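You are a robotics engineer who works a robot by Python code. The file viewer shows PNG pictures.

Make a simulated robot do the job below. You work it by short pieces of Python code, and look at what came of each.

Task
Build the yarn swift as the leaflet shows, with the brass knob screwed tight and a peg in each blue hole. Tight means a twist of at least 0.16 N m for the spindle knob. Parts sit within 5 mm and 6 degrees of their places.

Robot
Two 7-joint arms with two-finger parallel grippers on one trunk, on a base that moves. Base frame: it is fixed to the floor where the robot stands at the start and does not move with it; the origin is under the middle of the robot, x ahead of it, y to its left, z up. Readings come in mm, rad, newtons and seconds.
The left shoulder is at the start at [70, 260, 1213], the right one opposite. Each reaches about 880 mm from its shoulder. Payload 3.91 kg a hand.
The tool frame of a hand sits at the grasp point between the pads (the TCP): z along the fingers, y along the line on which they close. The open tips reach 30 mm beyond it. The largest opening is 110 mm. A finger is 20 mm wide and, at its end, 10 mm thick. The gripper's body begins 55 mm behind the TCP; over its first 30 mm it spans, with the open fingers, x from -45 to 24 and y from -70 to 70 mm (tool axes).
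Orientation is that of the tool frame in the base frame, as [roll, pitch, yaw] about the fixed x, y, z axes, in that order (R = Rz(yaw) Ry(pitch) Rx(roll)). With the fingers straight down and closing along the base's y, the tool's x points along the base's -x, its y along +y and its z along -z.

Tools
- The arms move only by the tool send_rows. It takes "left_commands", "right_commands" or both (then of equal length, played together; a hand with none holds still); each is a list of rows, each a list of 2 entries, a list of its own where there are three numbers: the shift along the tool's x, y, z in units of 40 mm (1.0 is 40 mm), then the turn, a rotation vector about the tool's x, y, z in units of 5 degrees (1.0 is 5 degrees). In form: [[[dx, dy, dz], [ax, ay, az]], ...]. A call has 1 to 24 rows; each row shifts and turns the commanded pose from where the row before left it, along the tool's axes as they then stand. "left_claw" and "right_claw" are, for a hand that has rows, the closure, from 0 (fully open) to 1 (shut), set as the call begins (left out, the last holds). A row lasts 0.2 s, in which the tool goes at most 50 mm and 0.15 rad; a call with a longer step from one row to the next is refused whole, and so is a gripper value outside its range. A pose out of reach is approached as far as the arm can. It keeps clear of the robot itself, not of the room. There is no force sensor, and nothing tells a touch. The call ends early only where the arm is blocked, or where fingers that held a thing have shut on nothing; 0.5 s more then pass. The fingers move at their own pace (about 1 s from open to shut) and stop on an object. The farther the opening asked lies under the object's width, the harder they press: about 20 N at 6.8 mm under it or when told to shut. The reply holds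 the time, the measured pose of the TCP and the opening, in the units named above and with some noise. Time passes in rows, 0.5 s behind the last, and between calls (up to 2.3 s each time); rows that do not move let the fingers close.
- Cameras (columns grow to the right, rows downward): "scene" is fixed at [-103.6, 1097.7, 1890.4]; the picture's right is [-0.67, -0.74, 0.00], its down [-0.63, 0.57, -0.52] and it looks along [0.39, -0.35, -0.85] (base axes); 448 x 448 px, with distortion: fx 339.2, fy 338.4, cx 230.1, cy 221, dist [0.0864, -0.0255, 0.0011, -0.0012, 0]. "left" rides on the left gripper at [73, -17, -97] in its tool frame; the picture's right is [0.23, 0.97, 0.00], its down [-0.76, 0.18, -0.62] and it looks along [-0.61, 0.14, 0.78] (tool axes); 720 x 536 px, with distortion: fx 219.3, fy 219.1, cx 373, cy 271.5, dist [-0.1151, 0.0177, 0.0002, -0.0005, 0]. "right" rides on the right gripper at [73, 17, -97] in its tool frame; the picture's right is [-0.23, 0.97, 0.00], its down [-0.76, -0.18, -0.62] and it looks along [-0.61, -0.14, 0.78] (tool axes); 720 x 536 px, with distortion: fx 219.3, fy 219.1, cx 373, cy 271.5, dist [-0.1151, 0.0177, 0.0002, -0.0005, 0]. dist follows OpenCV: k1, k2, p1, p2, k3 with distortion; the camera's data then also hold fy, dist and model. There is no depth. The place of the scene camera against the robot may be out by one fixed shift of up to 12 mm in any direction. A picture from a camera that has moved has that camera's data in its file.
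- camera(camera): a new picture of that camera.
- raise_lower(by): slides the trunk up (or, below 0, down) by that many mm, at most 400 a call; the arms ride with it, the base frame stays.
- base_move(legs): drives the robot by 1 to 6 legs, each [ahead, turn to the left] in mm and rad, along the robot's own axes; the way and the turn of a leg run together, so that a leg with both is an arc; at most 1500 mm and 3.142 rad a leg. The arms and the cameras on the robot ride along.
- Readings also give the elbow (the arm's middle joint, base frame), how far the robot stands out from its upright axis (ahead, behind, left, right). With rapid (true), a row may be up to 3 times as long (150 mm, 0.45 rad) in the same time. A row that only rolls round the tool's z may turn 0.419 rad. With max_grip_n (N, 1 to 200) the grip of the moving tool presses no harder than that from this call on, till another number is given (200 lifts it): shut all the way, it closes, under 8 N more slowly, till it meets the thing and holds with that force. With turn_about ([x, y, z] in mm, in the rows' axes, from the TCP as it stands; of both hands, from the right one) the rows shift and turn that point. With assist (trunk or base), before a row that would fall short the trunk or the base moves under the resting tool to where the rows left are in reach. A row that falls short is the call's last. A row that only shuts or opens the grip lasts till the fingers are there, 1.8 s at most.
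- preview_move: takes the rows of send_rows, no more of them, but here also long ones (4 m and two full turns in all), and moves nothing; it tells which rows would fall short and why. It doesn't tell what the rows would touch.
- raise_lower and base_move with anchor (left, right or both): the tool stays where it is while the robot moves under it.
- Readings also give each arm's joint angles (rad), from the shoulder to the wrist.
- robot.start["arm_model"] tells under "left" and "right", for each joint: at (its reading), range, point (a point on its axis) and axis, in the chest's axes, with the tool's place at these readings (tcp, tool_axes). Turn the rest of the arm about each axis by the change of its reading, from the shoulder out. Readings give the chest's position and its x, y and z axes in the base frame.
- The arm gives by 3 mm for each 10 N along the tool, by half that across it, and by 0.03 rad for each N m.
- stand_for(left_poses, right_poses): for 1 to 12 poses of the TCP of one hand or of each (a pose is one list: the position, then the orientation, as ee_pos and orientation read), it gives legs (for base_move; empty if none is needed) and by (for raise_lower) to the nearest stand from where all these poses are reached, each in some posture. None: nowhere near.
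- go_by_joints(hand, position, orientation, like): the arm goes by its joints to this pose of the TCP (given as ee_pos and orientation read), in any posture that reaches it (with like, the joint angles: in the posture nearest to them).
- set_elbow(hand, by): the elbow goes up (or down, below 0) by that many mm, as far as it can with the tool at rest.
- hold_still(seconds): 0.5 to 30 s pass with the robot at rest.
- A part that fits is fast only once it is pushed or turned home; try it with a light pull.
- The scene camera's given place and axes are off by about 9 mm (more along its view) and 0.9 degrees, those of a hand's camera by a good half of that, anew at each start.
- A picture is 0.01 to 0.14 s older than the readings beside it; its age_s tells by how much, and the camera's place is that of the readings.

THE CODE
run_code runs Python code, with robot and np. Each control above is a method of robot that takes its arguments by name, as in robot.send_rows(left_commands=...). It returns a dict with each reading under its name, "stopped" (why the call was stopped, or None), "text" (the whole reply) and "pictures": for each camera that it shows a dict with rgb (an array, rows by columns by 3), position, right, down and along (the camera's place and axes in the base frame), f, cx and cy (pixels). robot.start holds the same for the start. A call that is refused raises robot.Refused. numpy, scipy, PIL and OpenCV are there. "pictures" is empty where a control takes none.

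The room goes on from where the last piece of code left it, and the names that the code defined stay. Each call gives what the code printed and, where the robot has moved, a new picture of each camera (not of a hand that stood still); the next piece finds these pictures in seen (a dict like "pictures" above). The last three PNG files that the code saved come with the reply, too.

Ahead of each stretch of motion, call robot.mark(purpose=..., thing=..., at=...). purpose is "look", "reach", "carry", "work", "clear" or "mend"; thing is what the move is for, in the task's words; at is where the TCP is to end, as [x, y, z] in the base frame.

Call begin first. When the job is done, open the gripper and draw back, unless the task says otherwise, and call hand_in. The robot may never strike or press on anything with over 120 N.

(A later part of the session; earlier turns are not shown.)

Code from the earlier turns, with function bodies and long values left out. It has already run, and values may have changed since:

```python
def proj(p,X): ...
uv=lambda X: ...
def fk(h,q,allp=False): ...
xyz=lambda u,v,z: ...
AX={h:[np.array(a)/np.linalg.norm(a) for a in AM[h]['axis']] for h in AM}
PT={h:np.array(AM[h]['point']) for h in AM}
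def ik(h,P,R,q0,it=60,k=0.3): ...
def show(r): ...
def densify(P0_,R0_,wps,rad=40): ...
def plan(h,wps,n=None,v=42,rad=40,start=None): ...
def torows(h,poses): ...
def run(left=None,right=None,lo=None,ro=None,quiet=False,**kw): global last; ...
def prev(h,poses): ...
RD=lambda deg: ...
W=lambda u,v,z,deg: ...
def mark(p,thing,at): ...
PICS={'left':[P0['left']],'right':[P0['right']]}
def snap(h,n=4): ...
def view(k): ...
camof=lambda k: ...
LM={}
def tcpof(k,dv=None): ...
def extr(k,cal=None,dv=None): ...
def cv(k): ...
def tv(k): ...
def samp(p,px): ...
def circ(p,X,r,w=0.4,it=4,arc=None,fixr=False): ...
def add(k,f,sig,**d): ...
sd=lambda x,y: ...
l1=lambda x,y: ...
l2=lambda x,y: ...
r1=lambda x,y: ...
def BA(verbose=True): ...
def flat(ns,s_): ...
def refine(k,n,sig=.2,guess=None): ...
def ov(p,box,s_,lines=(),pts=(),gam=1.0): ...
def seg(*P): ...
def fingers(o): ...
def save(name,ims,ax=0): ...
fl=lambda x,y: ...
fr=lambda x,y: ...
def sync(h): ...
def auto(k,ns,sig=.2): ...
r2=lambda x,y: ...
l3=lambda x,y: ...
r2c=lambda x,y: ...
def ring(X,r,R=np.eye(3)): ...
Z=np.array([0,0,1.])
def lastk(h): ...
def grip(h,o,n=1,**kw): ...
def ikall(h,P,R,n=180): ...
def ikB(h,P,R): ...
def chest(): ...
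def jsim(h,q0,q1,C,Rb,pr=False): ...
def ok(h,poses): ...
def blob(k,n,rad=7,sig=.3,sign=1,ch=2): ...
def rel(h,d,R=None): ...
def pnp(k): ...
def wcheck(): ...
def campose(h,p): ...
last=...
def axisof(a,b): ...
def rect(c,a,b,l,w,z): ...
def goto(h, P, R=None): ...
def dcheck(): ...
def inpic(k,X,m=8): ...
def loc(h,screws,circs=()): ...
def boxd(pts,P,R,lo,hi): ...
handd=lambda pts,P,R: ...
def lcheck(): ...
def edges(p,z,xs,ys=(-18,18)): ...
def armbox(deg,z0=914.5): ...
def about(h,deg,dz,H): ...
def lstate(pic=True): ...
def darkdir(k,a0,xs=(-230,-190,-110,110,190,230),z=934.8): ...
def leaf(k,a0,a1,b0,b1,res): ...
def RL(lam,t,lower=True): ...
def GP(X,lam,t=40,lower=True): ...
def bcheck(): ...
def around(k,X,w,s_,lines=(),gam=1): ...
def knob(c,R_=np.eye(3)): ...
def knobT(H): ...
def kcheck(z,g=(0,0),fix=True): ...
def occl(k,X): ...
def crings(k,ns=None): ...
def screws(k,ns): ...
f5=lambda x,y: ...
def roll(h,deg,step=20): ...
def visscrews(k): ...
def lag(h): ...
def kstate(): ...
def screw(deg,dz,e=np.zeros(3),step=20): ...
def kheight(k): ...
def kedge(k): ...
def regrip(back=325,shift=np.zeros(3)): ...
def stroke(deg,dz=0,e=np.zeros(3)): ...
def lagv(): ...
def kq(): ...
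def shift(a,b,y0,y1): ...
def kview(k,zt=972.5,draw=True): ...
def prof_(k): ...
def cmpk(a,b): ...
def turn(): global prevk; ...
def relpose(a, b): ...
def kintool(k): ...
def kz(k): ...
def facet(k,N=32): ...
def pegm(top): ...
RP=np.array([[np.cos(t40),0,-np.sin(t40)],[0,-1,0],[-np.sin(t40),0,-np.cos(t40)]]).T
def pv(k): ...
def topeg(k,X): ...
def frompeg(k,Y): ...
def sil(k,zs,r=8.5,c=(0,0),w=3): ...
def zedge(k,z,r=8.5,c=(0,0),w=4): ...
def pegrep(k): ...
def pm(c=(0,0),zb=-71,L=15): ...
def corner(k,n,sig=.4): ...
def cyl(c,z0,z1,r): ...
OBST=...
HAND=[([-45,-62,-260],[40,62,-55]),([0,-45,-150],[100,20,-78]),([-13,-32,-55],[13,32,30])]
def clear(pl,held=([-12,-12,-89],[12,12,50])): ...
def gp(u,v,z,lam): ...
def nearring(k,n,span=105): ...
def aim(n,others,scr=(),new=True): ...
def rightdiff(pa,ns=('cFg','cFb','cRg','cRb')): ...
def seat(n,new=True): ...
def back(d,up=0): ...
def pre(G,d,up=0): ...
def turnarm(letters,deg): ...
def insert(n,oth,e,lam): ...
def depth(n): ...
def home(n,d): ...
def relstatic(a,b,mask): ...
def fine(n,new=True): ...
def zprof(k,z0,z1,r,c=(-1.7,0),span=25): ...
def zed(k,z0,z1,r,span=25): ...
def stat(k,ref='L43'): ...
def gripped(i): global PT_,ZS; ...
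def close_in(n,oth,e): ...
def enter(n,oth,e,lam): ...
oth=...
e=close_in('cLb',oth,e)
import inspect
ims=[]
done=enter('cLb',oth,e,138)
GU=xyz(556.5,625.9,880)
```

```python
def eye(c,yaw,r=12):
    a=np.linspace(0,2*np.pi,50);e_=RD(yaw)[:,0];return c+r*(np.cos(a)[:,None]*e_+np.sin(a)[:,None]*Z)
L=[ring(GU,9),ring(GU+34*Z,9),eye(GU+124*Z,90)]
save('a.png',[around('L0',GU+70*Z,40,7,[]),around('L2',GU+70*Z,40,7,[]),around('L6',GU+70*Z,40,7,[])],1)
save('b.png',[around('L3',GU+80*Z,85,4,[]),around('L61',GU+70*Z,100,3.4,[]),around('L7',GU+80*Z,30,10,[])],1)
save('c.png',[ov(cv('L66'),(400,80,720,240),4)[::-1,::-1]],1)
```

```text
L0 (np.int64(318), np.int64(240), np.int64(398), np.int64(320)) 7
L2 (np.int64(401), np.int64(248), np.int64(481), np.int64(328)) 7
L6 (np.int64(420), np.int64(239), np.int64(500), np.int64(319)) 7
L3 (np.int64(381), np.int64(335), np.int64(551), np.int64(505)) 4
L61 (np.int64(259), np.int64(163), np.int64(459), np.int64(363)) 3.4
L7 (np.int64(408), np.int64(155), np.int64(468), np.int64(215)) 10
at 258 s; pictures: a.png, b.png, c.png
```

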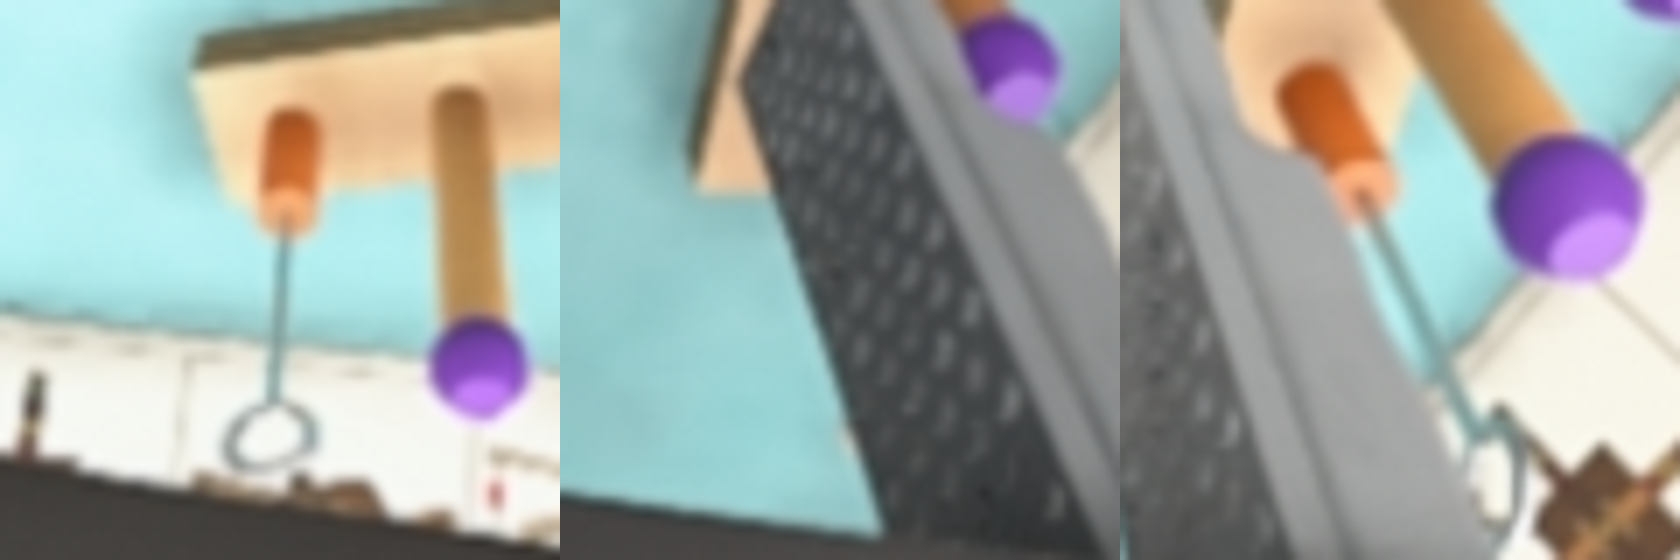

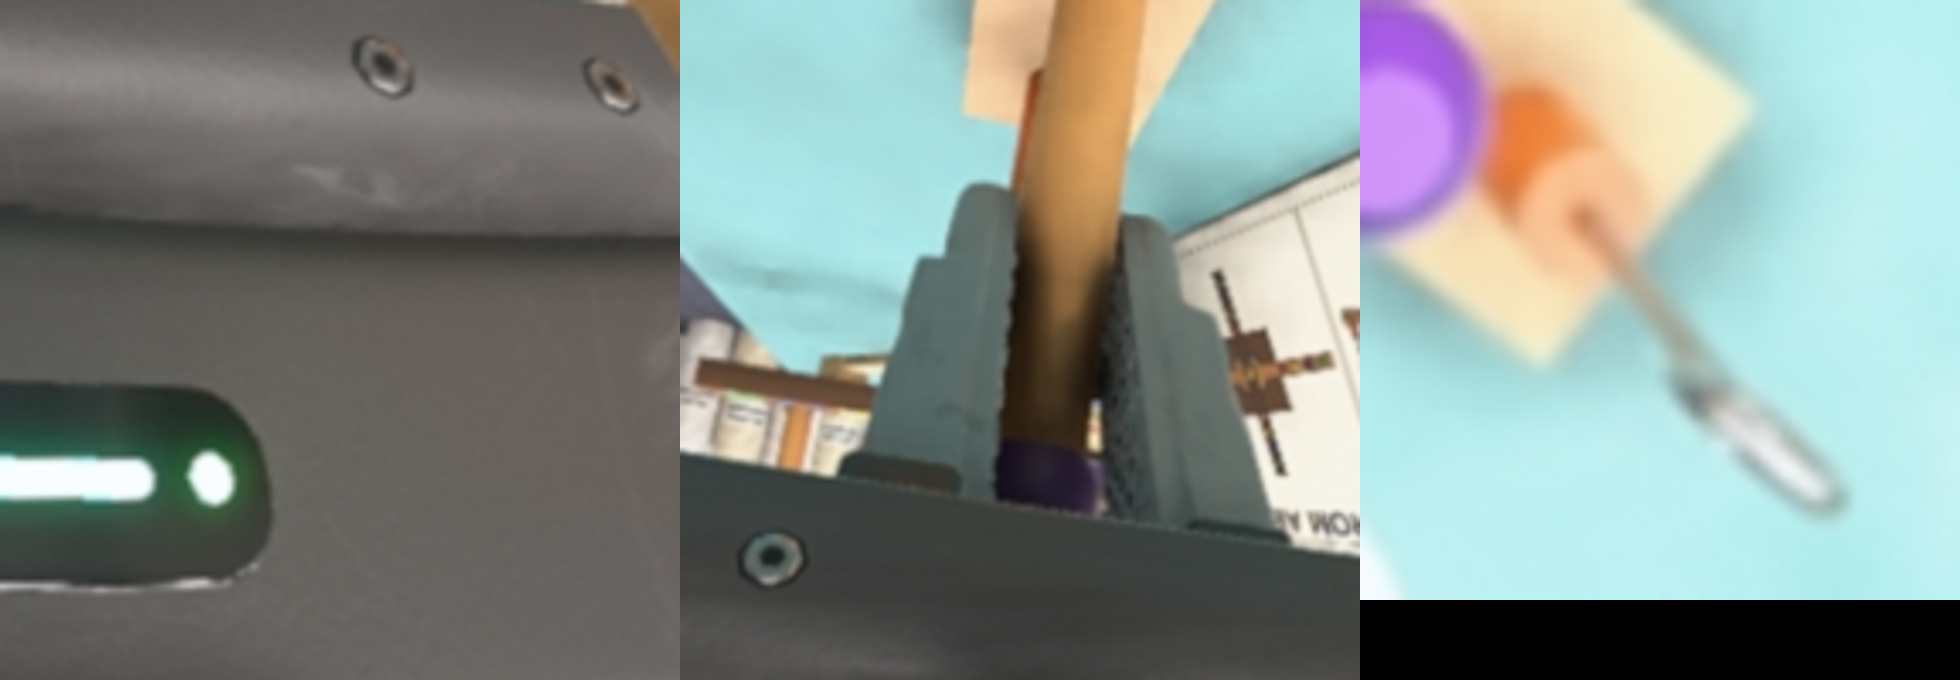

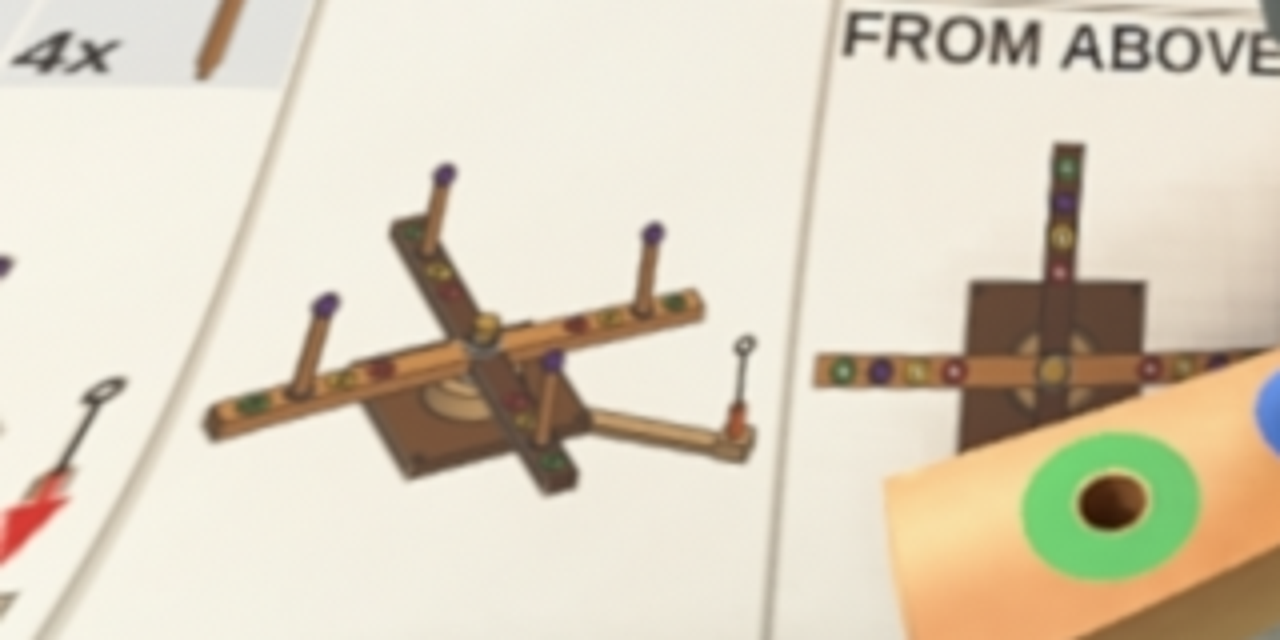

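```python
def gl(c,yaw=90,ze=122,re=12,zs=36,rs=8): return [ring(c,rs),ring(c+zs*Z,rs),np.array([c+zs*Z,c+(ze-re)*Z]),eye(c+ze*Z,yaw,re)]
L=gl(GU)
save('a.png',[around('L0',GU+70*Z,34,9,L),around('L6',GU+80*Z,40,7.6,L),around('L7',GU+80*Z,26,11.7,L)],1)
```

```text
L0 (np.int64(324), np.int64(246), np.int64(392), np.int64(314)) 9
L6 (np.int64(422), np.int64(243), np.int64(502), np.int64(323)) 7.6
L7 (np.int64(412), np.int64(159), np.int64(464), np.int64(211)) 11.7
at 258 s; pictures: a.png
```

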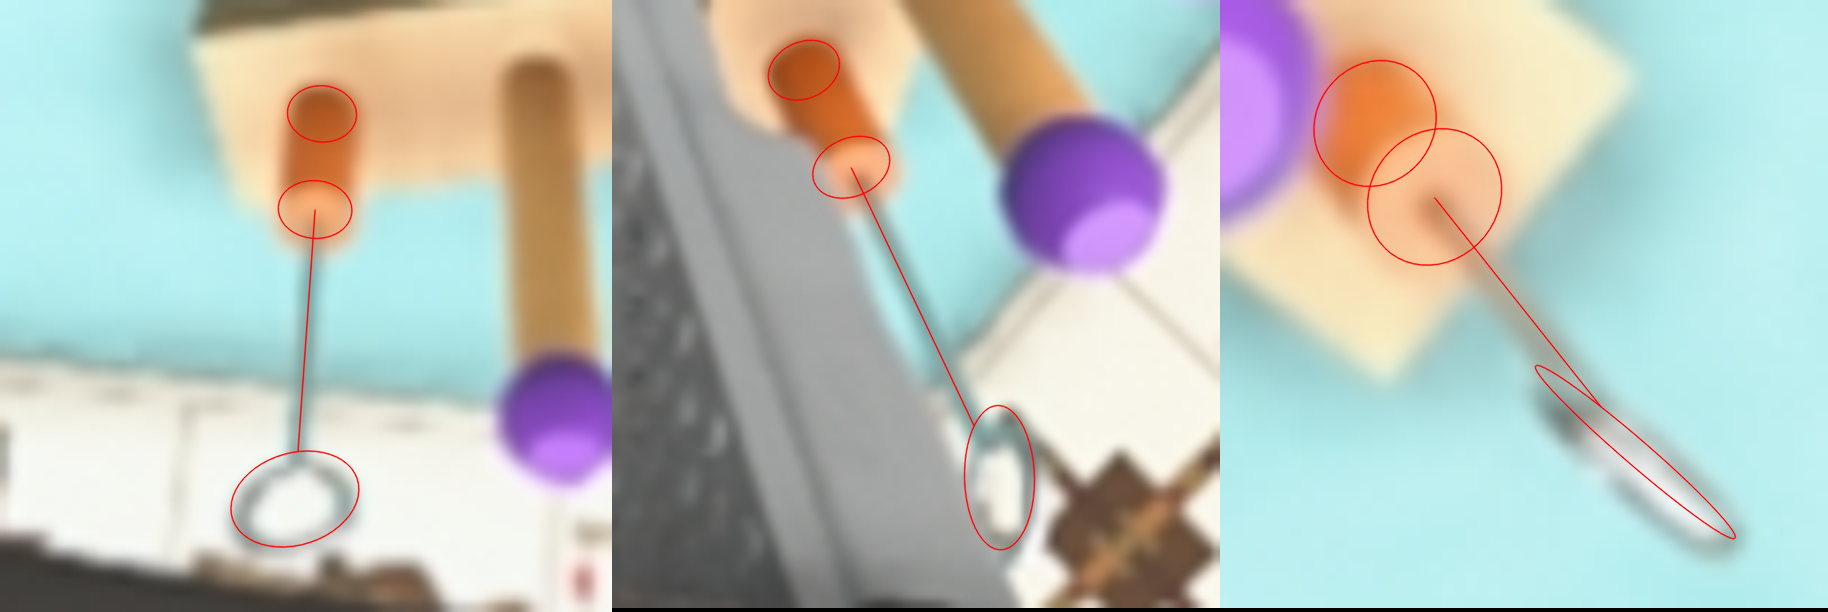

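```python
OBST['left']=cyl(LM['cLb'],936,1058,12)
GG=GP(xyz(556.5,626,906),60)
b_=back(65,20);print(uv(b_[0]))
wp=[rel('left',1*Z),b_,gp(578,600,1075,100),pre(GP(xyz(556.5,626,906),62),90,45),pre(GG,60,4),pre(GG,32,3)]
pl=plan('left',wp[1:],v=40,rad=40)
print(len(pl));clear(pl[3:],None);ok('left',pl)
for p in pl:print(uv(p[0]).round(),{n:round(handd(OBST[n],*p)) for n in('left','guide','leaf')})
```

```text
[ 581.28  510.71 1090.26]
17
{'leaf': (65, 999), 'back': (181, 999), 'cross': (68, 999), 'knob': (225, 999), 'guide': (0, 999), 'far': (296, 999), 'right': (392, 999), 'near': (243, 999), 'left': (38, 999)}
every row is in reach
[ 607.  488. 1033.] {'left': 0, 'guide': 39, 'leaf': 56}
[ 595.  498. 1059.] {'left': 0, 'guide': 53, 'leaf': 81}
[ 582.  518. 1087.] {'left': 24, 'guide': 74, 'leaf': 110}
[ 580.  537. 1089.] {'left': 38, 'guide': 74, 'leaf': 116}
[ 579.  553. 1089.] {'left': 51, 'guide': 78, 'leaf': 120}
[ 578.  570. 1088.] {'left': 65, 'guide': 69, 'leaf': 124}
[ 577.  587. 1087.] {'left': 80, 'guide': 56, 'leaf': 129}
[ 577.  604. 1086.] {'left': 95, 'guide': 43, 'leaf': 133}
[ 578.  618. 1080.] {'left': 106, 'guide': 31, 'leaf': 132}
[ 580.  632. 1071.] {'left': 115, 'guide': 21, 'leaf': 129}
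[ 582.  645. 1061.] {'left': 125, 'guide': 12, 'leaf': 126}
[ 584.  658. 1052.] {'left': 135, 'guide': 12, 'leaf': 123}
[ 586.  671. 1042.] {'left': 146, 'guide': 15, 'leaf': 115}
[ 586.  680. 1021.] {'left': 153, 'guide': 20, 'leaf': 100}
[582. 672. 985.] {'left': 145, 'guide': 11, 'leaf': 82}
[576. 659. 958.] {'left': 134, 'guide': 0, 'leaf': 70}
[572. 652. 945.] {'left': 128, 'guide': 0, 'leaf': 65}
at 258 s; pictures: scene
```

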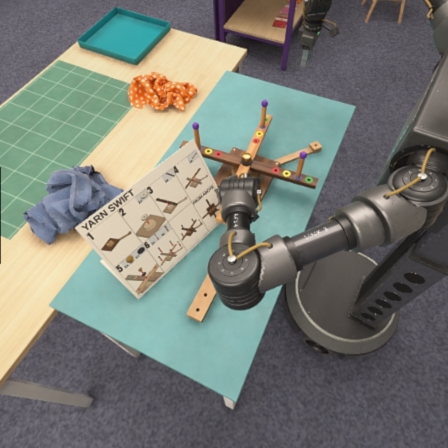

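```python
print(HAND)
OBST['guide']=np.vstack([cyl(GU,880,920,9),cyl(GU,920,992,1.5),eye(GU+123*Z,90,12)])
wp=[b_,gp(582,610,1080,100),pre(GP(xyz(556.5,626,906),62),102,40),pre(GG,70,3),pre(GG,32,3)]
pl=plan('left',wp,v=40,rad=40)
print(len(pl));ok('left',pl)
for p in pl+[GG]:print(uv(p[0]).round(),{n:round(handd(OBST[n],*p)) for n in('left','leaf')},[round(boxd(OBST['guide'],*p,*b)) for b in HAND])
```

```text
[([-45, -62, -260], [40, 62, -55]), ([0, -45, -150], [100, 20, -78]), ([-13, -32, -55], [13, 32, 30])]
17
every row is in reach
[ 606.  488. 1034.] {'left': 0, 'leaf': 56} [69, 46, 101]
[ 595.  499. 1060.] {'left': 0, 'leaf': 82} [77, 64, 105]
[ 582.  520. 1088.] {'left': 25, 'leaf': 110} [93, 84, 105]
[ 581.  540. 1091.] {'left': 40, 'leaf': 117} [93, 84, 96]
[ 581.  559. 1091.] {'left': 55, 'leaf': 121} [92, 89, 86]
[ 581.  578. 1091.] {'left': 71, 'leaf': 126} [93, 99, 74]
[ 581.  596. 1091.] {'left': 89, 'leaf': 131} [97, 111, 61]
[ 581.  614. 1090.] {'left': 105, 'leaf': 135} [103, 122, 49]
[ 582.  629. 1084.] {'left': 116, 'leaf': 134} [106, 129, 38]
[ 584.  642. 1074.] {'left': 125, 'leaf': 130} [108, 131, 29]
[ 586.  655. 1065.] {'left': 134, 'leaf': 127} [111, 134, 26]
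[ 588.  667. 1055.] {'left': 144, 'leaf': 124} [114, 137, 29]
[ 590.  680. 1045.] {'left': 155, 'leaf': 114} [116, 140, 32]
[ 589.  686. 1019.] {'left': 159, 'leaf': 98} [100, 130, 28]
[584. 674. 983.] {'left': 148, 'leaf': 80} [65, 102, 25]
[576. 660. 957.] {'left': 135, 'leaf': 69} [37, 80, 9]
[572. 652. 945.] {'left': 128, 'leaf': 65} [23, 70, 1]
[561. 634. 917.] {'left': 117, 'leaf': 55} [6, 55, 0]
at 258 s; pictures: scene
```

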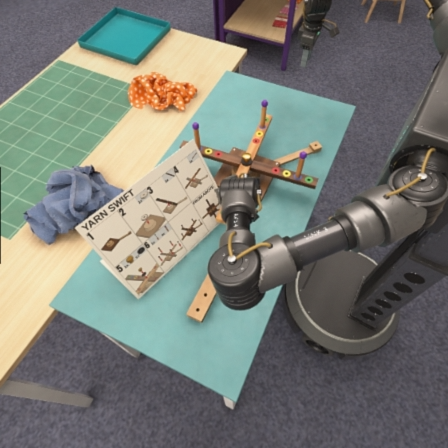

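```python
for t in (40,43,45):
    G_=GP(xyz(556.5,626,906),60,t);S_=GP(LM['sock']+26*Z,60,t)
    print(t,[round(boxd(OBST['guide'],*G_,*b),1) for b in HAND],{n:round(handd(OBST[n],*G_)) for n in('leaf','back')},{n:round(handd(OBST[n],*S_)) for n in('cross','near','right','knob')})
    print(robot.preview_move(left_commands=torows('left',[b_,pre(G_,100,40),G_,(G_[0]+60*Z,G_[1]),(S_[0]+60*Z,S_[1]),S_]))['text'])
```

```text
40 [np.float64(6.3), np.float64(54.5), np.float64(0.0)] {'leaf': 55, 'back': 248} {'cross': 39, 'near': 33, 'right': 85, 'knob': 107}
every row is in reach
43 [np.float64(10.1), np.float64(59.2), np.float64(0.0)] {'leaf': 53, 'back': 250} {'cross': 32, 'near': 30, 'right': 85, 'knob': 104}
every row is in reach
45 [np.float64(12.6), np.float64(62.2), np.float64(0.0)] {'leaf': 51, 'back': 251} {'cross': 27, 'near': 29, 'right': 85, 'knob': 102}
every row is in reach
at 258 s; pictures: scene
```

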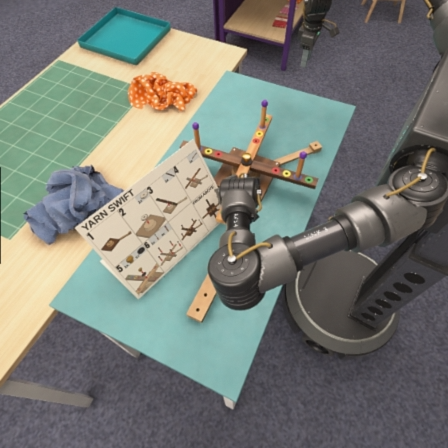

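```python
def segd(pts,a,b):
    d=b-a;t=np.clip((pts-a)@d/(d@d),0,1);return np.linalg.norm(pts-a-t[:,None]*d,axis=1).min()
def arms(G_,names,step=3):
    C,RC=chest();q,m=ikall('left',RC.T@(G_[0]-C),RC.T@G_[1]);s=(q[:,2]<0)&(m>0);q=q[s];m=m[s];rows=[]
    for qq,mm in zip(q,m):
        pts=[C+RC@p for p in fk('left',qq,True)[2]]
        rows.append((pts[3][2],qq.round(2),round(mm,2),uv(pts[3]).round(),uv(pts[5]).round(),{n:round(segd(OBST[n],pts[3],pts[5])) for n in names}))
    for r_ in sorted(rows,key=lambda r:r[0])[::step]:print(*r_[1:])
arms(GP(xyz(556.5,626,906),60,42),('leaf','left'))
print();arms(GP(LM['sock']+26*Z,60,42),('near','knob','left'),2)
print();arms(GP(LM['sock']+26*Z,60,40),('near','knob','left'),2)
print(uv(np.array(last['left_elbow'])));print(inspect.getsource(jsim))
```

```text
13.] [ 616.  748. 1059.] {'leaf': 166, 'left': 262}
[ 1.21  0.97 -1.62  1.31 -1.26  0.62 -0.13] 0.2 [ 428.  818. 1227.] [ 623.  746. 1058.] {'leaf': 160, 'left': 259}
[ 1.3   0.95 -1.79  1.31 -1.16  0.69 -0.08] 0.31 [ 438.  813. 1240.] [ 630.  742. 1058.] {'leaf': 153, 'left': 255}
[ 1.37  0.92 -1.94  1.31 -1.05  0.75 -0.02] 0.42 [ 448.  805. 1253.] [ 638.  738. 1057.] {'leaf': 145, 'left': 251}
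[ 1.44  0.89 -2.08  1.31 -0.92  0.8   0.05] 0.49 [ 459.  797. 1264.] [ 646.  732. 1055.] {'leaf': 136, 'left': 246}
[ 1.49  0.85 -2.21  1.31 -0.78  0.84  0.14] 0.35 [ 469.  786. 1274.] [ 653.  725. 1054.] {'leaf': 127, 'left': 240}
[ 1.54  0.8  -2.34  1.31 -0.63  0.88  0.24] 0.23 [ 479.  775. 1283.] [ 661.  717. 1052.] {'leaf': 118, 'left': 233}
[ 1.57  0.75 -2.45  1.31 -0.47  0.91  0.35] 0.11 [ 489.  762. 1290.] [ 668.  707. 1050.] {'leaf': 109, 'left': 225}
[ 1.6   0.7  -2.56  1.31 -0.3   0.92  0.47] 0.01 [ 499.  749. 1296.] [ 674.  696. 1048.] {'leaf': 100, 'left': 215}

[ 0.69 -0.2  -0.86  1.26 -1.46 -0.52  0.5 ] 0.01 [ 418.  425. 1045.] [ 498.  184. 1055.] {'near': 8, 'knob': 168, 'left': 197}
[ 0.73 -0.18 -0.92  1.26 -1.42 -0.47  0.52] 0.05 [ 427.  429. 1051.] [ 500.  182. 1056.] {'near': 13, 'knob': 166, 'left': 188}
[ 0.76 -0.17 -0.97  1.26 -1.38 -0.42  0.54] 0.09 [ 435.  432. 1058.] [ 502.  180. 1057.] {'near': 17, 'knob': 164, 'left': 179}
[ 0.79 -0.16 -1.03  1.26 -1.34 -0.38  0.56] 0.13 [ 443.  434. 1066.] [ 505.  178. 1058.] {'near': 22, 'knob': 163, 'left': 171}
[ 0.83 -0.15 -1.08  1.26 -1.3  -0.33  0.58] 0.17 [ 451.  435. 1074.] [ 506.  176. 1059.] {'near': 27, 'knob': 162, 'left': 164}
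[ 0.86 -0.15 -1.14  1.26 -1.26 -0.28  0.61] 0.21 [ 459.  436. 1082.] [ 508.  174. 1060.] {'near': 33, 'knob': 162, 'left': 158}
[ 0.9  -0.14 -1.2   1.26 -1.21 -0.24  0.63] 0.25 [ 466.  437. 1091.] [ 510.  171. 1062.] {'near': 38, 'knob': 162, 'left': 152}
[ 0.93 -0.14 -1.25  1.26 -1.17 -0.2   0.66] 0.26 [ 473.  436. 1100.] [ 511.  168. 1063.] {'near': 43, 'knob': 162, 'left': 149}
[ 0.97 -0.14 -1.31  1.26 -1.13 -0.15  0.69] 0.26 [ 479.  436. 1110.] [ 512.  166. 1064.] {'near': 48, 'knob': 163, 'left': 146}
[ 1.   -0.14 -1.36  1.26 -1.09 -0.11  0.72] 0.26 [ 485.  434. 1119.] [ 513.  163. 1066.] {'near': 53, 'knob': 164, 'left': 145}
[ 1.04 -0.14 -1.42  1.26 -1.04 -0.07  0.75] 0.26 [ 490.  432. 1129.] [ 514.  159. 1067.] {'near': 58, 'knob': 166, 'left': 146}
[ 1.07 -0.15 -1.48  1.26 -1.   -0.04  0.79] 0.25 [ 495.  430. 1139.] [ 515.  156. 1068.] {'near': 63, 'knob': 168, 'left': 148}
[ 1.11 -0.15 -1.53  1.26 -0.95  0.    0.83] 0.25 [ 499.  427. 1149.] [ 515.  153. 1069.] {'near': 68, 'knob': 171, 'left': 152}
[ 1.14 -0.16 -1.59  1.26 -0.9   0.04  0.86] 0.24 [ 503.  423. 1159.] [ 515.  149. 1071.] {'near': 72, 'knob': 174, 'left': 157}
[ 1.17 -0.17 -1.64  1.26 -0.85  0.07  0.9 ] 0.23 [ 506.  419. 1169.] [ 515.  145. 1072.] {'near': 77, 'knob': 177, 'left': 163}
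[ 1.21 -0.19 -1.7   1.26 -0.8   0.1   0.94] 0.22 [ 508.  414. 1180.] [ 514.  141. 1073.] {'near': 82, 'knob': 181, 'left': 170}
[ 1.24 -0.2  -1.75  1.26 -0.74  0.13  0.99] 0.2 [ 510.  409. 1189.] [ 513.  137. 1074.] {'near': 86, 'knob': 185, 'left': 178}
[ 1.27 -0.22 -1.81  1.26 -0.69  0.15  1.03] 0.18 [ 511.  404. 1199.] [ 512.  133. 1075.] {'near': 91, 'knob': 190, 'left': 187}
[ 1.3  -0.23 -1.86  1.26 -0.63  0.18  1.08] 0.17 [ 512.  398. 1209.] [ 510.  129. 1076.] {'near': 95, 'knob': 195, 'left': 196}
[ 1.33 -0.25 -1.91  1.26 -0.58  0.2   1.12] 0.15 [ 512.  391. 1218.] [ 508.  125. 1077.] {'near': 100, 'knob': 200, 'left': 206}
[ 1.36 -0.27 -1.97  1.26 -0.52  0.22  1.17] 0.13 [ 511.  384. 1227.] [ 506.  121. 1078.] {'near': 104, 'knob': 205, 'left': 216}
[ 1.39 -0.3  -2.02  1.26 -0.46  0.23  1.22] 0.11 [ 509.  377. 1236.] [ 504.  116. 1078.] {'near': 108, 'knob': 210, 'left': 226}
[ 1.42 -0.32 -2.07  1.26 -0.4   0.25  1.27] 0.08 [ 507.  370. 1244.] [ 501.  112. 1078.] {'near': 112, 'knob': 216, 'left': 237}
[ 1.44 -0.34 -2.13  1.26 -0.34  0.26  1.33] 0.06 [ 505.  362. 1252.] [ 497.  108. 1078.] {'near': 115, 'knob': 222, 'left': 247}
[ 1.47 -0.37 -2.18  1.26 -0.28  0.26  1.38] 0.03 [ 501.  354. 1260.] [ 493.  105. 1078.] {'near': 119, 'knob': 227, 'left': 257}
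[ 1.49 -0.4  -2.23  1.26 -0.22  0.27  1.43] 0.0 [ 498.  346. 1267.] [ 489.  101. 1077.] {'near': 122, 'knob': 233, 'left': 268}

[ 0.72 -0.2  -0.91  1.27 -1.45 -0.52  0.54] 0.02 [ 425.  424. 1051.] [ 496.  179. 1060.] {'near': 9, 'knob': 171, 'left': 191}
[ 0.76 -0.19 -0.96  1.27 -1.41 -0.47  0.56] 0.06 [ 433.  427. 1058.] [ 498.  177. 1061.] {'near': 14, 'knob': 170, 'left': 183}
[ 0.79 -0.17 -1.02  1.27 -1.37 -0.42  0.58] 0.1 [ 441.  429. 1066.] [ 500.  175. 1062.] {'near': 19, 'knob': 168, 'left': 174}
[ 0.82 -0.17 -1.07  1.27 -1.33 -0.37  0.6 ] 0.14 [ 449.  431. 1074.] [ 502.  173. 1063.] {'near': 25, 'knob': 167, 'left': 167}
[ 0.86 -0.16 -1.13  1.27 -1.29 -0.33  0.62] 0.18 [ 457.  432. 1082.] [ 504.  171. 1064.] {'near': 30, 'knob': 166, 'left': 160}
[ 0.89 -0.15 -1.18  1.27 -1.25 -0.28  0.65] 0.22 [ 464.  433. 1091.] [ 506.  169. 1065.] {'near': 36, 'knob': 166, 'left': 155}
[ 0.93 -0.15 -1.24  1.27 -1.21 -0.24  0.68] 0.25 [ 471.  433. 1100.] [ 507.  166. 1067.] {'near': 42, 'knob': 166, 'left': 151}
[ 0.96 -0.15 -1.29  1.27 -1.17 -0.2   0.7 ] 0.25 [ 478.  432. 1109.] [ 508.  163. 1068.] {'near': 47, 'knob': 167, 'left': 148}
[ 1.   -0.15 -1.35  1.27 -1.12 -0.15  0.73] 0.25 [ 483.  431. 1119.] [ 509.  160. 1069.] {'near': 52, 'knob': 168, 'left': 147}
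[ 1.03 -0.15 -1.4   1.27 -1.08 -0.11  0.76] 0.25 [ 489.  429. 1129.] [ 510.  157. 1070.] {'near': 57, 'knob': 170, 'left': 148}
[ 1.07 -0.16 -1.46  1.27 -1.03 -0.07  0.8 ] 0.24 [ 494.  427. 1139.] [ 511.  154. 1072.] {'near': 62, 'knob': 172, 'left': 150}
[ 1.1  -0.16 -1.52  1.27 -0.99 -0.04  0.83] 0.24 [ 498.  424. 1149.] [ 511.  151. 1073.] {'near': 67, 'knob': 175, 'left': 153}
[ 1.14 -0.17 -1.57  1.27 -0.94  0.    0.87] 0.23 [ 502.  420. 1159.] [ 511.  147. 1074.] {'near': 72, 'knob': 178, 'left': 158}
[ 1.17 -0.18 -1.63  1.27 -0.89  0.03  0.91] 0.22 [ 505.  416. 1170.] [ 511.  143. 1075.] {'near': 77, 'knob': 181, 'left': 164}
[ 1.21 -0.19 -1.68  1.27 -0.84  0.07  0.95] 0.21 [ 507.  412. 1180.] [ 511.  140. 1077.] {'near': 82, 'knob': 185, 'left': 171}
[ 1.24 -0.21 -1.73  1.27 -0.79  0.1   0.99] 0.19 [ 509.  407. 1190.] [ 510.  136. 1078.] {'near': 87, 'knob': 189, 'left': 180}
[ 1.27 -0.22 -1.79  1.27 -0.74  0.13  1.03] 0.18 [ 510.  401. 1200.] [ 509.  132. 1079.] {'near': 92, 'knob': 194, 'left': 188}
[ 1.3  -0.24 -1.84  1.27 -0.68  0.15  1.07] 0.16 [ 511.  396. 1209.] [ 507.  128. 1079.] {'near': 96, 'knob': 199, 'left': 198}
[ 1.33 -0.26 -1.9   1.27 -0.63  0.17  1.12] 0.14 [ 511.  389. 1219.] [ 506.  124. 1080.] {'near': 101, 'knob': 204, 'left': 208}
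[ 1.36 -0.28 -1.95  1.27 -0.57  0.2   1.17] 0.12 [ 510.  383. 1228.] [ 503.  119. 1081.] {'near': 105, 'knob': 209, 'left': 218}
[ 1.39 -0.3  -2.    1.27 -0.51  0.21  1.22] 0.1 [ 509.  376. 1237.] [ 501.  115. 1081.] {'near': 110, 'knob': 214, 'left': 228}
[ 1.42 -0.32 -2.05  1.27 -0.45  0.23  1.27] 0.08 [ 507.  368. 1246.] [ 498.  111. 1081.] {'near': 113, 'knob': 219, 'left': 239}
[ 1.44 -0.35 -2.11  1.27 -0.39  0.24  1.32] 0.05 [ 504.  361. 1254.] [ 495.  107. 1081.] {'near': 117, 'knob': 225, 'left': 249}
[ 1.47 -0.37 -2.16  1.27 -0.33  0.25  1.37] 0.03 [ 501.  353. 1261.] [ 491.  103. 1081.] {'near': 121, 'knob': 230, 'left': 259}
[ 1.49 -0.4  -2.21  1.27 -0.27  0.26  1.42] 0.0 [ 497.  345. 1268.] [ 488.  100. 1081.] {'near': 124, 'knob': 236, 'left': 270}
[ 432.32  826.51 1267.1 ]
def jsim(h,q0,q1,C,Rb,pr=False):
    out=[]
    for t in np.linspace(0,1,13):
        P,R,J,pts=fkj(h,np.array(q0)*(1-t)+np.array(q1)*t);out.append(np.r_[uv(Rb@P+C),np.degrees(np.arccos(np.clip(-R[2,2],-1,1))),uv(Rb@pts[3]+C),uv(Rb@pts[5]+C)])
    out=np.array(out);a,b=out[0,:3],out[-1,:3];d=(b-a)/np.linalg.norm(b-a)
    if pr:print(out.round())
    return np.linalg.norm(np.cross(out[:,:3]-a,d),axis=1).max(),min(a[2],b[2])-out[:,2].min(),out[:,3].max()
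at 258 s; pictures: none, as the robot has not moved
```

```python
C,RC=chest();q0=np.array(last['left_joint angles']);P_,R_,pts=fk('left',q0,True)
print(C+RC@P_,last['left_ee_pos'],C+RC@pts[3],last['left_elbow']);print([uv(C+RC@p).round() for p in pts])
print(PT['left'],AX['left'])
G_=GP(LM['sock']+26*Z,60,42);q,m=ikall('left',RC.T@(G_[0]-C),RC.T@G_[1]);s=(q[:,2]<0)&(m>0)
for qq in q[s][::10]:print(qq,uv(C+RC@fk('left',qq)[0]-G_[0]))
```

```text
[ 382.67  679.99 1019.45] [382.5, 679.4, 1018.1] [  82.44  928.07 1270.55] [84.7, 928.9, 1267.1]
[array([ 172.,  474., 1313.]), array([ 178.,  546., 1313.]), array([ 247.,  636., 1303.]), array([ 430.,  827., 1271.]), array([ 520.,  616., 1223.]), array([ 522.,  564., 1165.]), array([ 548.,  541., 1123.])]
[[ 69.9 187.4   0.1]
 [ 69.9 259.8   0.2]
 [ 32.6 339.   72.4]
 [-32.5 543.3 231. ]
 [109.2 726.1 195.1]
 [ 80.5 769.4 137.5]
 [ 80.5 769.4  82.5]] [array([ 0., -1., -0.]), array([ 0.89, -0.  ,  0.46]), array([ 0.33, -0.7 , -0.64]), array([-0.62,  0.35, -0.7 ]), array([ 0.41, -0.62, -0.67]), array([-0.83, -0.55, -0.  ]), array([-0.,  0.,  1.])]
[ 0.69 -0.2  -0.86  1.26 -1.46 -0.52  0.5 ] [-11.11  11.45  -6.1 ]
[ 0.86 -0.15 -1.14  1.26 -1.26 -0.28  0.61] [-0.87  1.28 -0.62]
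[ 1.04 -0.14 -1.42  1.26 -1.04 -0.07  0.75] [  4.99 -12.88   5.84]
[ 1.21 -0.19 -1.7   1.26 -0.8   0.1   0.94] [  4.98 -31.01  12.12]
[ 1.36 -0.27 -1.97  1.26 -0.52  0.22  1.17] [ -2.81 -51.67  16.52]
[ 1.49 -0.4  -2.23  1.26 -0.22  0.27  1.43] [-19.6  -71.23  16.39]
at 258 s; pictures: none, as the robot has not moved
```

```python
def arms(G_,names,step=3):
    C,RC=chest();Pl,Rl=RC.T@(G_[0]-C),RC.T@G_[1];q,m=ikall('left',Pl,Rl);s=(q[:,2]<0)&(m>-.3)&(q[:,0]>.5);q=q[s];rows=[]
    for qq in q[::step]:
        qq,er,mm,pts=ik('left',Pl,Rl,qq,it=12,k=0)
        if er>1:continue
        pts=[C+RC@p for p in pts]
        rows.append((pts[3][2],qq.round(2),round(mm,2),uv(pts[3]).round(),uv(pts[4]).round(),uv(pts[5]).round(),{n:(round(segd(OBST[n],pts[3],pts[5])),round(segd(OBST[n],pts[3],pts[4])),round(segd(OBST[n],pts[1],pts[3]))) for n in names}))
    for r_ in sorted(rows,key=lambda r:r[0]):print(*r_[1:])
arms(GP(xyz(556.5,626,906),60,42),('leaf',))
for lam in(60,45,30):
    print(lam);arms(GP(LM['sock']+26*Z,lam,42),('near','knob','left'),5)
```

```text
[ 1.05  0.94 -1.31  1.23 -1.47  0.49 -0.23] 0.0 [ 423.  811. 1198.] [ 642.  757. 1133.] [ 625.  745. 1058.] {'leaf': (158, 185, 411)}
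[ 1.13  0.95 -1.47  1.27 -1.37  0.56 -0.18] 0.1 [ 426.  815. 1212.] [ 638.  753. 1134.] [ 625.  745. 1058.] {'leaf': (158, 187, 417)}
[ 1.21  0.96 -1.63  1.3  -1.26  0.62 -0.13] 0.2 [ 430.  816. 1227.] [ 634.  749. 1135.] [ 625.  745. 1058.] {'leaf': (158, 190, 422)}
[ 1.29  0.97 -1.78  1.33 -1.16  0.68 -0.07] 0.31 [ 434.  817. 1241.] [ 630.  747. 1136.] [ 625.  745. 1058.] {'leaf': (158, 193, 426)}
[ 1.37  0.96 -1.93  1.36 -1.04  0.72 -0.01] 0.42 [ 438.  817. 1255.] [ 626.  745. 1136.] [ 625.  745. 1058.] {'leaf': (158, 196, 430)}
[ 1.45  0.95 -2.08  1.39 -0.92  0.76  0.05] 0.49 [ 442.  815. 1268.] [ 622.  744. 1136.] [ 625.  745. 1058.] {'leaf': (158, 200, 433)}
[ 1.52  0.93 -2.23  1.41 -0.79  0.8   0.12] 0.34 [ 447.  812. 1282.] [ 617.  744. 1135.] [ 625.  745. 1058.] {'leaf': (158, 204, 435)}
[ 1.59  0.91 -2.37  1.44 -0.65  0.83  0.2 ] 0.19 [ 453.  807. 1295.] [ 612.  745. 1135.] [ 625.  745. 1058.] {'leaf': (158, 207, 435)}
[ 1.65  0.88 -2.52  1.45 -0.5   0.85  0.28] 0.05 [ 460.  800. 1307.] [ 607.  746. 1134.] [ 625.  745. 1058.] {'leaf': (158, 211, 435)}
60
[ 0.76 -0.21 -0.92  1.2  -1.41 -0.46  0.5 ] 0.06 [ 432.  419. 1061.] [ 558.  224. 1093.] [ 509.  172. 1061.] {'near': (18, 59, 136), 'knob': (165, 145, 244), 'left': (185, 178, 186)}
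[ 0.82 -0.17 -1.06  1.24 -1.31 -0.35  0.56] 0.15 [ 449.  430. 1074.] [ 554.  222. 1100.] [ 509.  172. 1061.] {'near': (28, 69, 147), 'knob': (163, 152, 242), 'left': (167, 164, 167)}
[ 0.89 -0.14 -1.2   1.27 -1.22 -0.24  0.64] 0.25 [ 466.  438. 1090.] [ 549.  220. 1107.] [ 509.  172. 1061.] {'near': (37, 78, 159), 'knob': (161, 159, 243), 'left': (152, 151, 152)}
[ 0.97 -0.11 -1.34  1.3  -1.11 -0.15  0.71] 0.29 [ 481.  444. 1109.] [ 544.  219. 1112.] [ 509.  172. 1061.] {'near': (46, 87, 172), 'knob': (161, 167, 247), 'left': (142, 142, 142)}
[ 1.05 -0.1  -1.48  1.33 -0.99 -0.06  0.8 ] 0.3 [ 496.  447. 1130.] [ 539.  218. 1116.] [ 509.  172. 1061.] {'near': (54, 94, 185), 'knob': (162, 173, 253), 'left': (139, 138, 139)}
[ 1.13 -0.1  -1.62  1.36 -0.87  0.01  0.88] 0.3 [ 508.  447. 1153.] [ 534.  217. 1119.] [ 509.  172. 1061.] {'near': (61, 99, 199), 'knob': (164, 180, 262), 'left': (143, 143, 143)}
[ 1.21 -0.1  -1.76  1.39 -0.73  0.08  0.98] 0.3 [ 518.  444. 1178.] [ 529.  217. 1121.] [ 509.  172. 1061.] {'near': (68, 102, 212), 'knob': (166, 185, 274), 'left': (154, 155, 155)}
[ 1.3  -0.12 -1.9   1.41 -0.58  0.13  1.08] 0.28 [ 525.  437. 1203.] [ 525.  218. 1121.] [ 509.  172. 1061.] {'near': (74, 103, 225), 'knob': (169, 188, 288), 'left': (170, 172, 174)}
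[ 1.38 -0.16 -2.05  1.42 -0.43  0.17  1.18] 0.25 [ 529.  427. 1229.] [ 522.  219. 1121.] [ 509.  172. 1061.] {'near': (79, 102, 238), 'knob': (173, 189, 303), 'left': (189, 192, 196)}
[ 1.46 -0.2  -2.19  1.44 -0.26  0.2   1.29] 0.2 [ 529.  413. 1254.] [ 520.  221. 1120.] [ 509.  172. 1061.] {'near': (84, 101, 249), 'knob': (176, 189, 319), 'left': (209, 212, 222)}
[ 1.53 -0.26 -2.34  1.44 -0.09  0.21  1.4 ] 0.15 [ 525.  396. 1277.] [ 519.  223. 1119.] [ 509.  172. 1061.] {'near': (88, 99, 258), 'knob': (178, 188, 336), 'left': (228, 230, 248)}
[ 1.59 -0.32 -2.48  1.44  0.08  0.21  1.51] 0.08 [ 517.  376. 1296.] [ 520.  224. 1118.] [ 509.  172. 1061.] {'near': (92, 98, 265), 'knob': (179, 187, 350), 'left': (247, 244, 275)}
45
[ 0.92 -0.28 -1.03  0.92 -1.45 -0.23  0.24] 0.02 [ 457.  388. 1109.] [ 585.  192. 1106.] [ 537.  151. 1061.] {'near': (47, 79, 117), 'knob': (161, 156, 234), 'left': (183, 182, 183)}
[ 0.97 -0.26 -1.17  0.97 -1.37 -0.1   0.31] 0.1 [ 468.  395. 1120.] [ 580.  189. 1113.] [ 537.  151. 1061.] {'near': (56, 89, 130), 'knob': (160, 164, 236), 'left': (174, 174, 174)}
[ 1.03 -0.23 -1.31  1.02 -1.28  0.02  0.39] 0.17 [ 479.  401. 1133.] [ 573.  187. 1119.] [ 537.  151. 1061.] {'near': (64, 99, 143), 'knob': (160, 172, 240), 'left': (167, 167, 167)}
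[ 1.09 -0.22 -1.44  1.06 -1.17  0.12  0.47] 0.19 [ 490.  405. 1148.] [ 566.  186. 1124.] [ 537.  151. 1061.] {'near': (72, 107, 157), 'knob': (160, 179, 247), 'left': (165, 165, 165)}
[ 1.15 -0.2  -1.58  1.11 -1.05  0.22  0.56] 0.2 [ 499.  408. 1165.] [ 559.  185. 1127.] [ 537.  151. 1061.] {'near': (80, 115, 172), 'knob': (162, 185, 255), 'left': (168, 168, 168)}
[ 1.22 -0.2  -1.71  1.15 -0.92  0.3   0.66] 0.2 [ 507.  409. 1183.] [ 553.  186. 1128.] [ 537.  151. 1061.] {'near': (87, 120, 187), 'knob': (164, 191, 266), 'left': (175, 175, 175)}
[ 1.29 -0.21 -1.85  1.19 -0.77  0.37  0.77] 0.19 [ 514.  407. 1203.] [ 547.  188. 1128.] [ 537.  151. 1061.] {'near': (93, 124, 202), 'knob': (167, 195, 279), 'left': (186, 187, 187)}
[ 1.36 -0.22 -2.    1.23 -0.6   0.43  0.89] 0.18 [ 518.  402. 1225.] [ 542.  191. 1127.] [ 537.  151. 1061.] {'near': (100, 125, 217), 'knob': (170, 196, 294), 'left': (200, 203, 204)}
[ 1.43 -0.25 -2.15  1.25 -0.4   0.48  1.02] 0.15 [ 520.  394. 1246.] [ 539.  195. 1125.] [ 537.  151. 1061.] {'near': (105, 124, 230), 'knob': (173, 193, 310), 'left': (216, 220, 225)}
[ 1.5  -0.3  -2.31  1.27 -0.19  0.5   1.17] 0.1 [ 517.  381. 1267.] [ 538.  199. 1121.] [ 537.  151. 1061.] {'near': (110, 122, 242), 'knob': (175, 189, 325), 'left': (233, 236, 248)}
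[ 1.56 -0.36 -2.47  1.28  0.03  0.51  1.32] 0.05 [ 511.  365. 1285.] [ 539.  203. 1118.] [ 537.  151. 1061.] {'near': (114, 119, 250), 'knob': (176, 184, 340), 'left': (250, 249, 272)}
30
[ 1.23 -0.39 -1.71  0.75 -1.19  0.51  0.21] 0.01 [ 477.  344. 1196.] [ 571.  138. 1136.] [ 559.  122. 1061.] {'near': (100, 129, 155), 'knob': (179, 214, 271), 'left': (231, 231, 231)}
[ 1.27 -0.38 -1.81  0.82 -1.08  0.58  0.31] 0.02 [ 484.  349. 1205.] [ 564.  140. 1136.] [ 559.  122. 1061.] {'near': (104, 134, 166), 'knob': (179, 216, 276), 'left': (229, 230, 230)}
[ 1.31 -0.37 -1.92  0.9  -0.93  0.65  0.44] 0.04 [ 491.  354. 1216.] [ 558.  144. 1135.] [ 559.  122. 1061.] {'near': (110, 138, 179), 'knob': (180, 216, 283), 'left': (230, 231, 231)}
[ 1.37 -0.36 -2.06  0.97 -0.73  0.72  0.6 ] 0.04 [ 496.  356. 1231.] [ 552.  151. 1133.] [ 559.  122. 1061.] {'near': (116, 140, 194), 'knob': (181, 215, 294), 'left': (235, 238, 238)}
[ 1.44 -0.38 -2.24  1.04 -0.45  0.77  0.82] 0.03 [ 500.  354. 1251.] [ 548.  161. 1127.] [ 559.  122. 1061.] {'near': (123, 140, 213), 'knob': (183, 208, 310), 'left': (246, 250, 253)}
at 258 s; pictures: none, as the robot has not moved
```

```python
LG,TG=55,42
GG=GP(xyz(556.5,626,906),LG,TG);SG=GP(LM['sock']+26*Z,LG,TG)
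print([round(boxd(OBST['guide'],*GG,*b),1) for b in HAND],{n:round(handd(OBST[n],*GG)) for n in('leaf','back')},{n:round(handd(OBST[n],*SG)) for n in('cross','near','right','knob')})
mark('clear','peg',back(65,20)[0])
run(left=[rel('left',.8*Z)],quiet=True);grip('left',42,quiet=True);snap('left',2)
k=lastk('left');save('a.png',[ov(cv(k),(300,90,480,340),3)],1)
```

```text
[np.float64(9.1), np.float64(58.1), np.float64(0.0)] {'leaf': 49, 'back': 247} {'cross': 39, 'near': 46, 'right': 72, 'knob': 103}
left pic 68 cam-derived [ 612.33  483.03 1020.56] psi 138.04 [ 27.48 -24.54 -43.89]
at 260 s; pictures: scene, left, a.png
```

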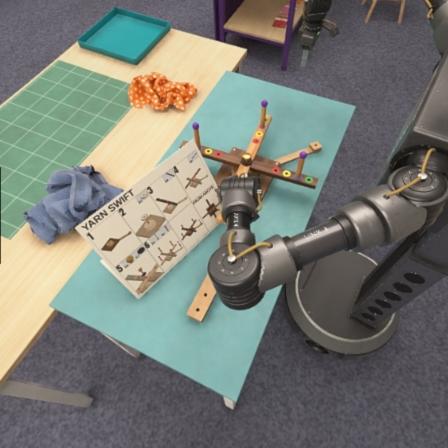

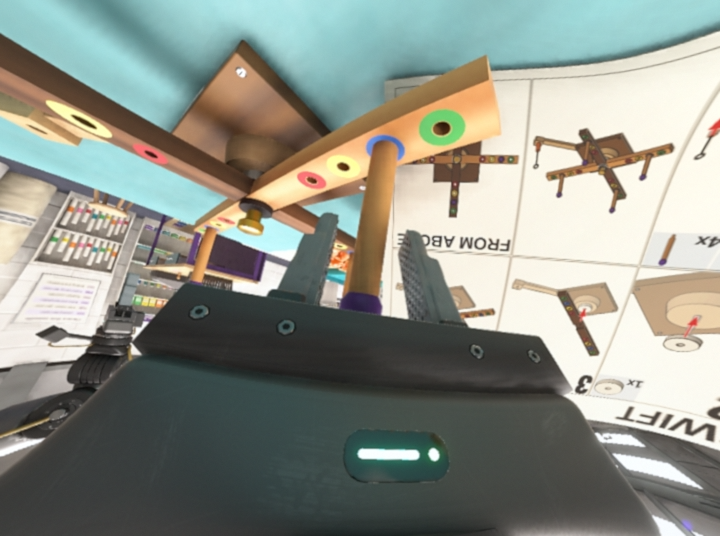

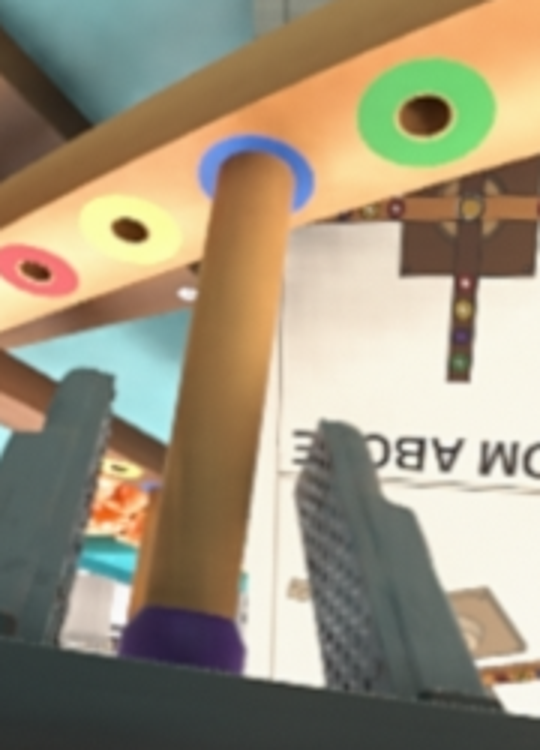

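```python
b_=back(65,20)
wp=[b_,gp(584,606,1080,100),pre(GP(xyz(556.5,626,906),58,TG),102,40),pre(GG,70,3),pre(GG,30,4)]
pl=plan('left',wp,v=40,rad=30)
for p in pl:print(uv(p[0]).round(),{n:round(handd(OBST[n],*p)) for n in('left','leaf')},[round(boxd(OBST['guide'],*p,*b)) for b in HAND])
if ok('left',pl):
    run(left=pl[:3],quiet=True)
    mark('reach','yarn guide',GG[0])
    run(left=pl[3:]);snap('left');k=lastk('left')
    t_=np.radians(TG);RP40=RP.copy();RP=np.array([[np.cos(t_),0,-np.sin(t_)],[0,-1,0],[-np.sin(t_),0,-np.cos(t_)]]).T
    save('a.png',[around(k,GU+30*Z,90,5,gl(GU,90,123,10,40,9)+[ring(LM['rh1'],5)])],1)
```

```text
[ 607.  488. 1034.] {'left': 0, 'leaf': 56} [69, 46, 101]
[ 595.  498. 1060.] {'left': 0, 'leaf': 82} [77, 64, 106]
[ 582.  517. 1089.] {'left': 25, 'leaf': 111} [95, 86, 107]
[ 582.  536. 1091.] {'left': 38, 'leaf': 116} [95, 84, 99]
[ 582.  554. 1091.] {'left': 51, 'leaf': 119} [93, 87, 90]
[ 582.  572. 1091.] {'left': 66, 'leaf': 123} [93, 96, 78]
[ 582.  590. 1091.] {'left': 83, 'leaf': 128} [96, 107, 65]
[ 582.  608. 1091.] {'left': 99, 'leaf': 132} [101, 119, 53]
[ 584.  623. 1086.] {'left': 111, 'leaf': 132} [104, 125, 42]
[ 586.  635. 1077.] {'left': 119, 'leaf': 128} [105, 128, 31]
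[ 589.  647. 1068.] {'left': 127, 'leaf': 124} [108, 131, 25]
[ 591.  659. 1059.] {'left': 136, 'leaf': 121} [111, 134, 26]
[ 594.  671. 1049.] {'left': 145, 'leaf': 112} [114, 138, 29]
[ 596.  683. 1040.] {'left': 155, 'leaf': 102} [117, 143, 34]
[ 595.  686. 1015.] {'left': 157, 'leaf': 86} [101, 132, 32]
[589. 674. 980.] {'left': 145, 'leaf': 69} [67, 105, 27]
[580. 659. 955.] {'left': 133, 'leaf': 60} [39, 83, 10]
[574. 651. 943.] {'left': 126, 'leaf': 57} [25, 73, 1]
every row is in reach
t 264.2 stopped None
left uv [573.3  650.29 942.  ] psi 55.18 zax [-21.82 -31.53 -42.58] open 42.0 q [ 1.5   0.91 -2.08  1.29 -1.1   0.83 -0.13] cmd [573.77 650.67 943.44]
right uv [ 596.68 -188.53 1071.7 ] psi -178.42 zax [  0.29  -0.03 -57.3 ] open 42.8 q [ 1.93  0.81 -2.16  1.52 -1.26  0.26  2.12] cmd [ 600. -190. 1070.]
left pic 69 cam-derived [574.53 650.02 942.51] psi 55.1 [-21.79 -31.43 -42.67]
L69 (np.int64(278), np.int64(136), np.int64(458), np.int64(316)) 5
at 264 s; pictures: scene, left, a.png
```

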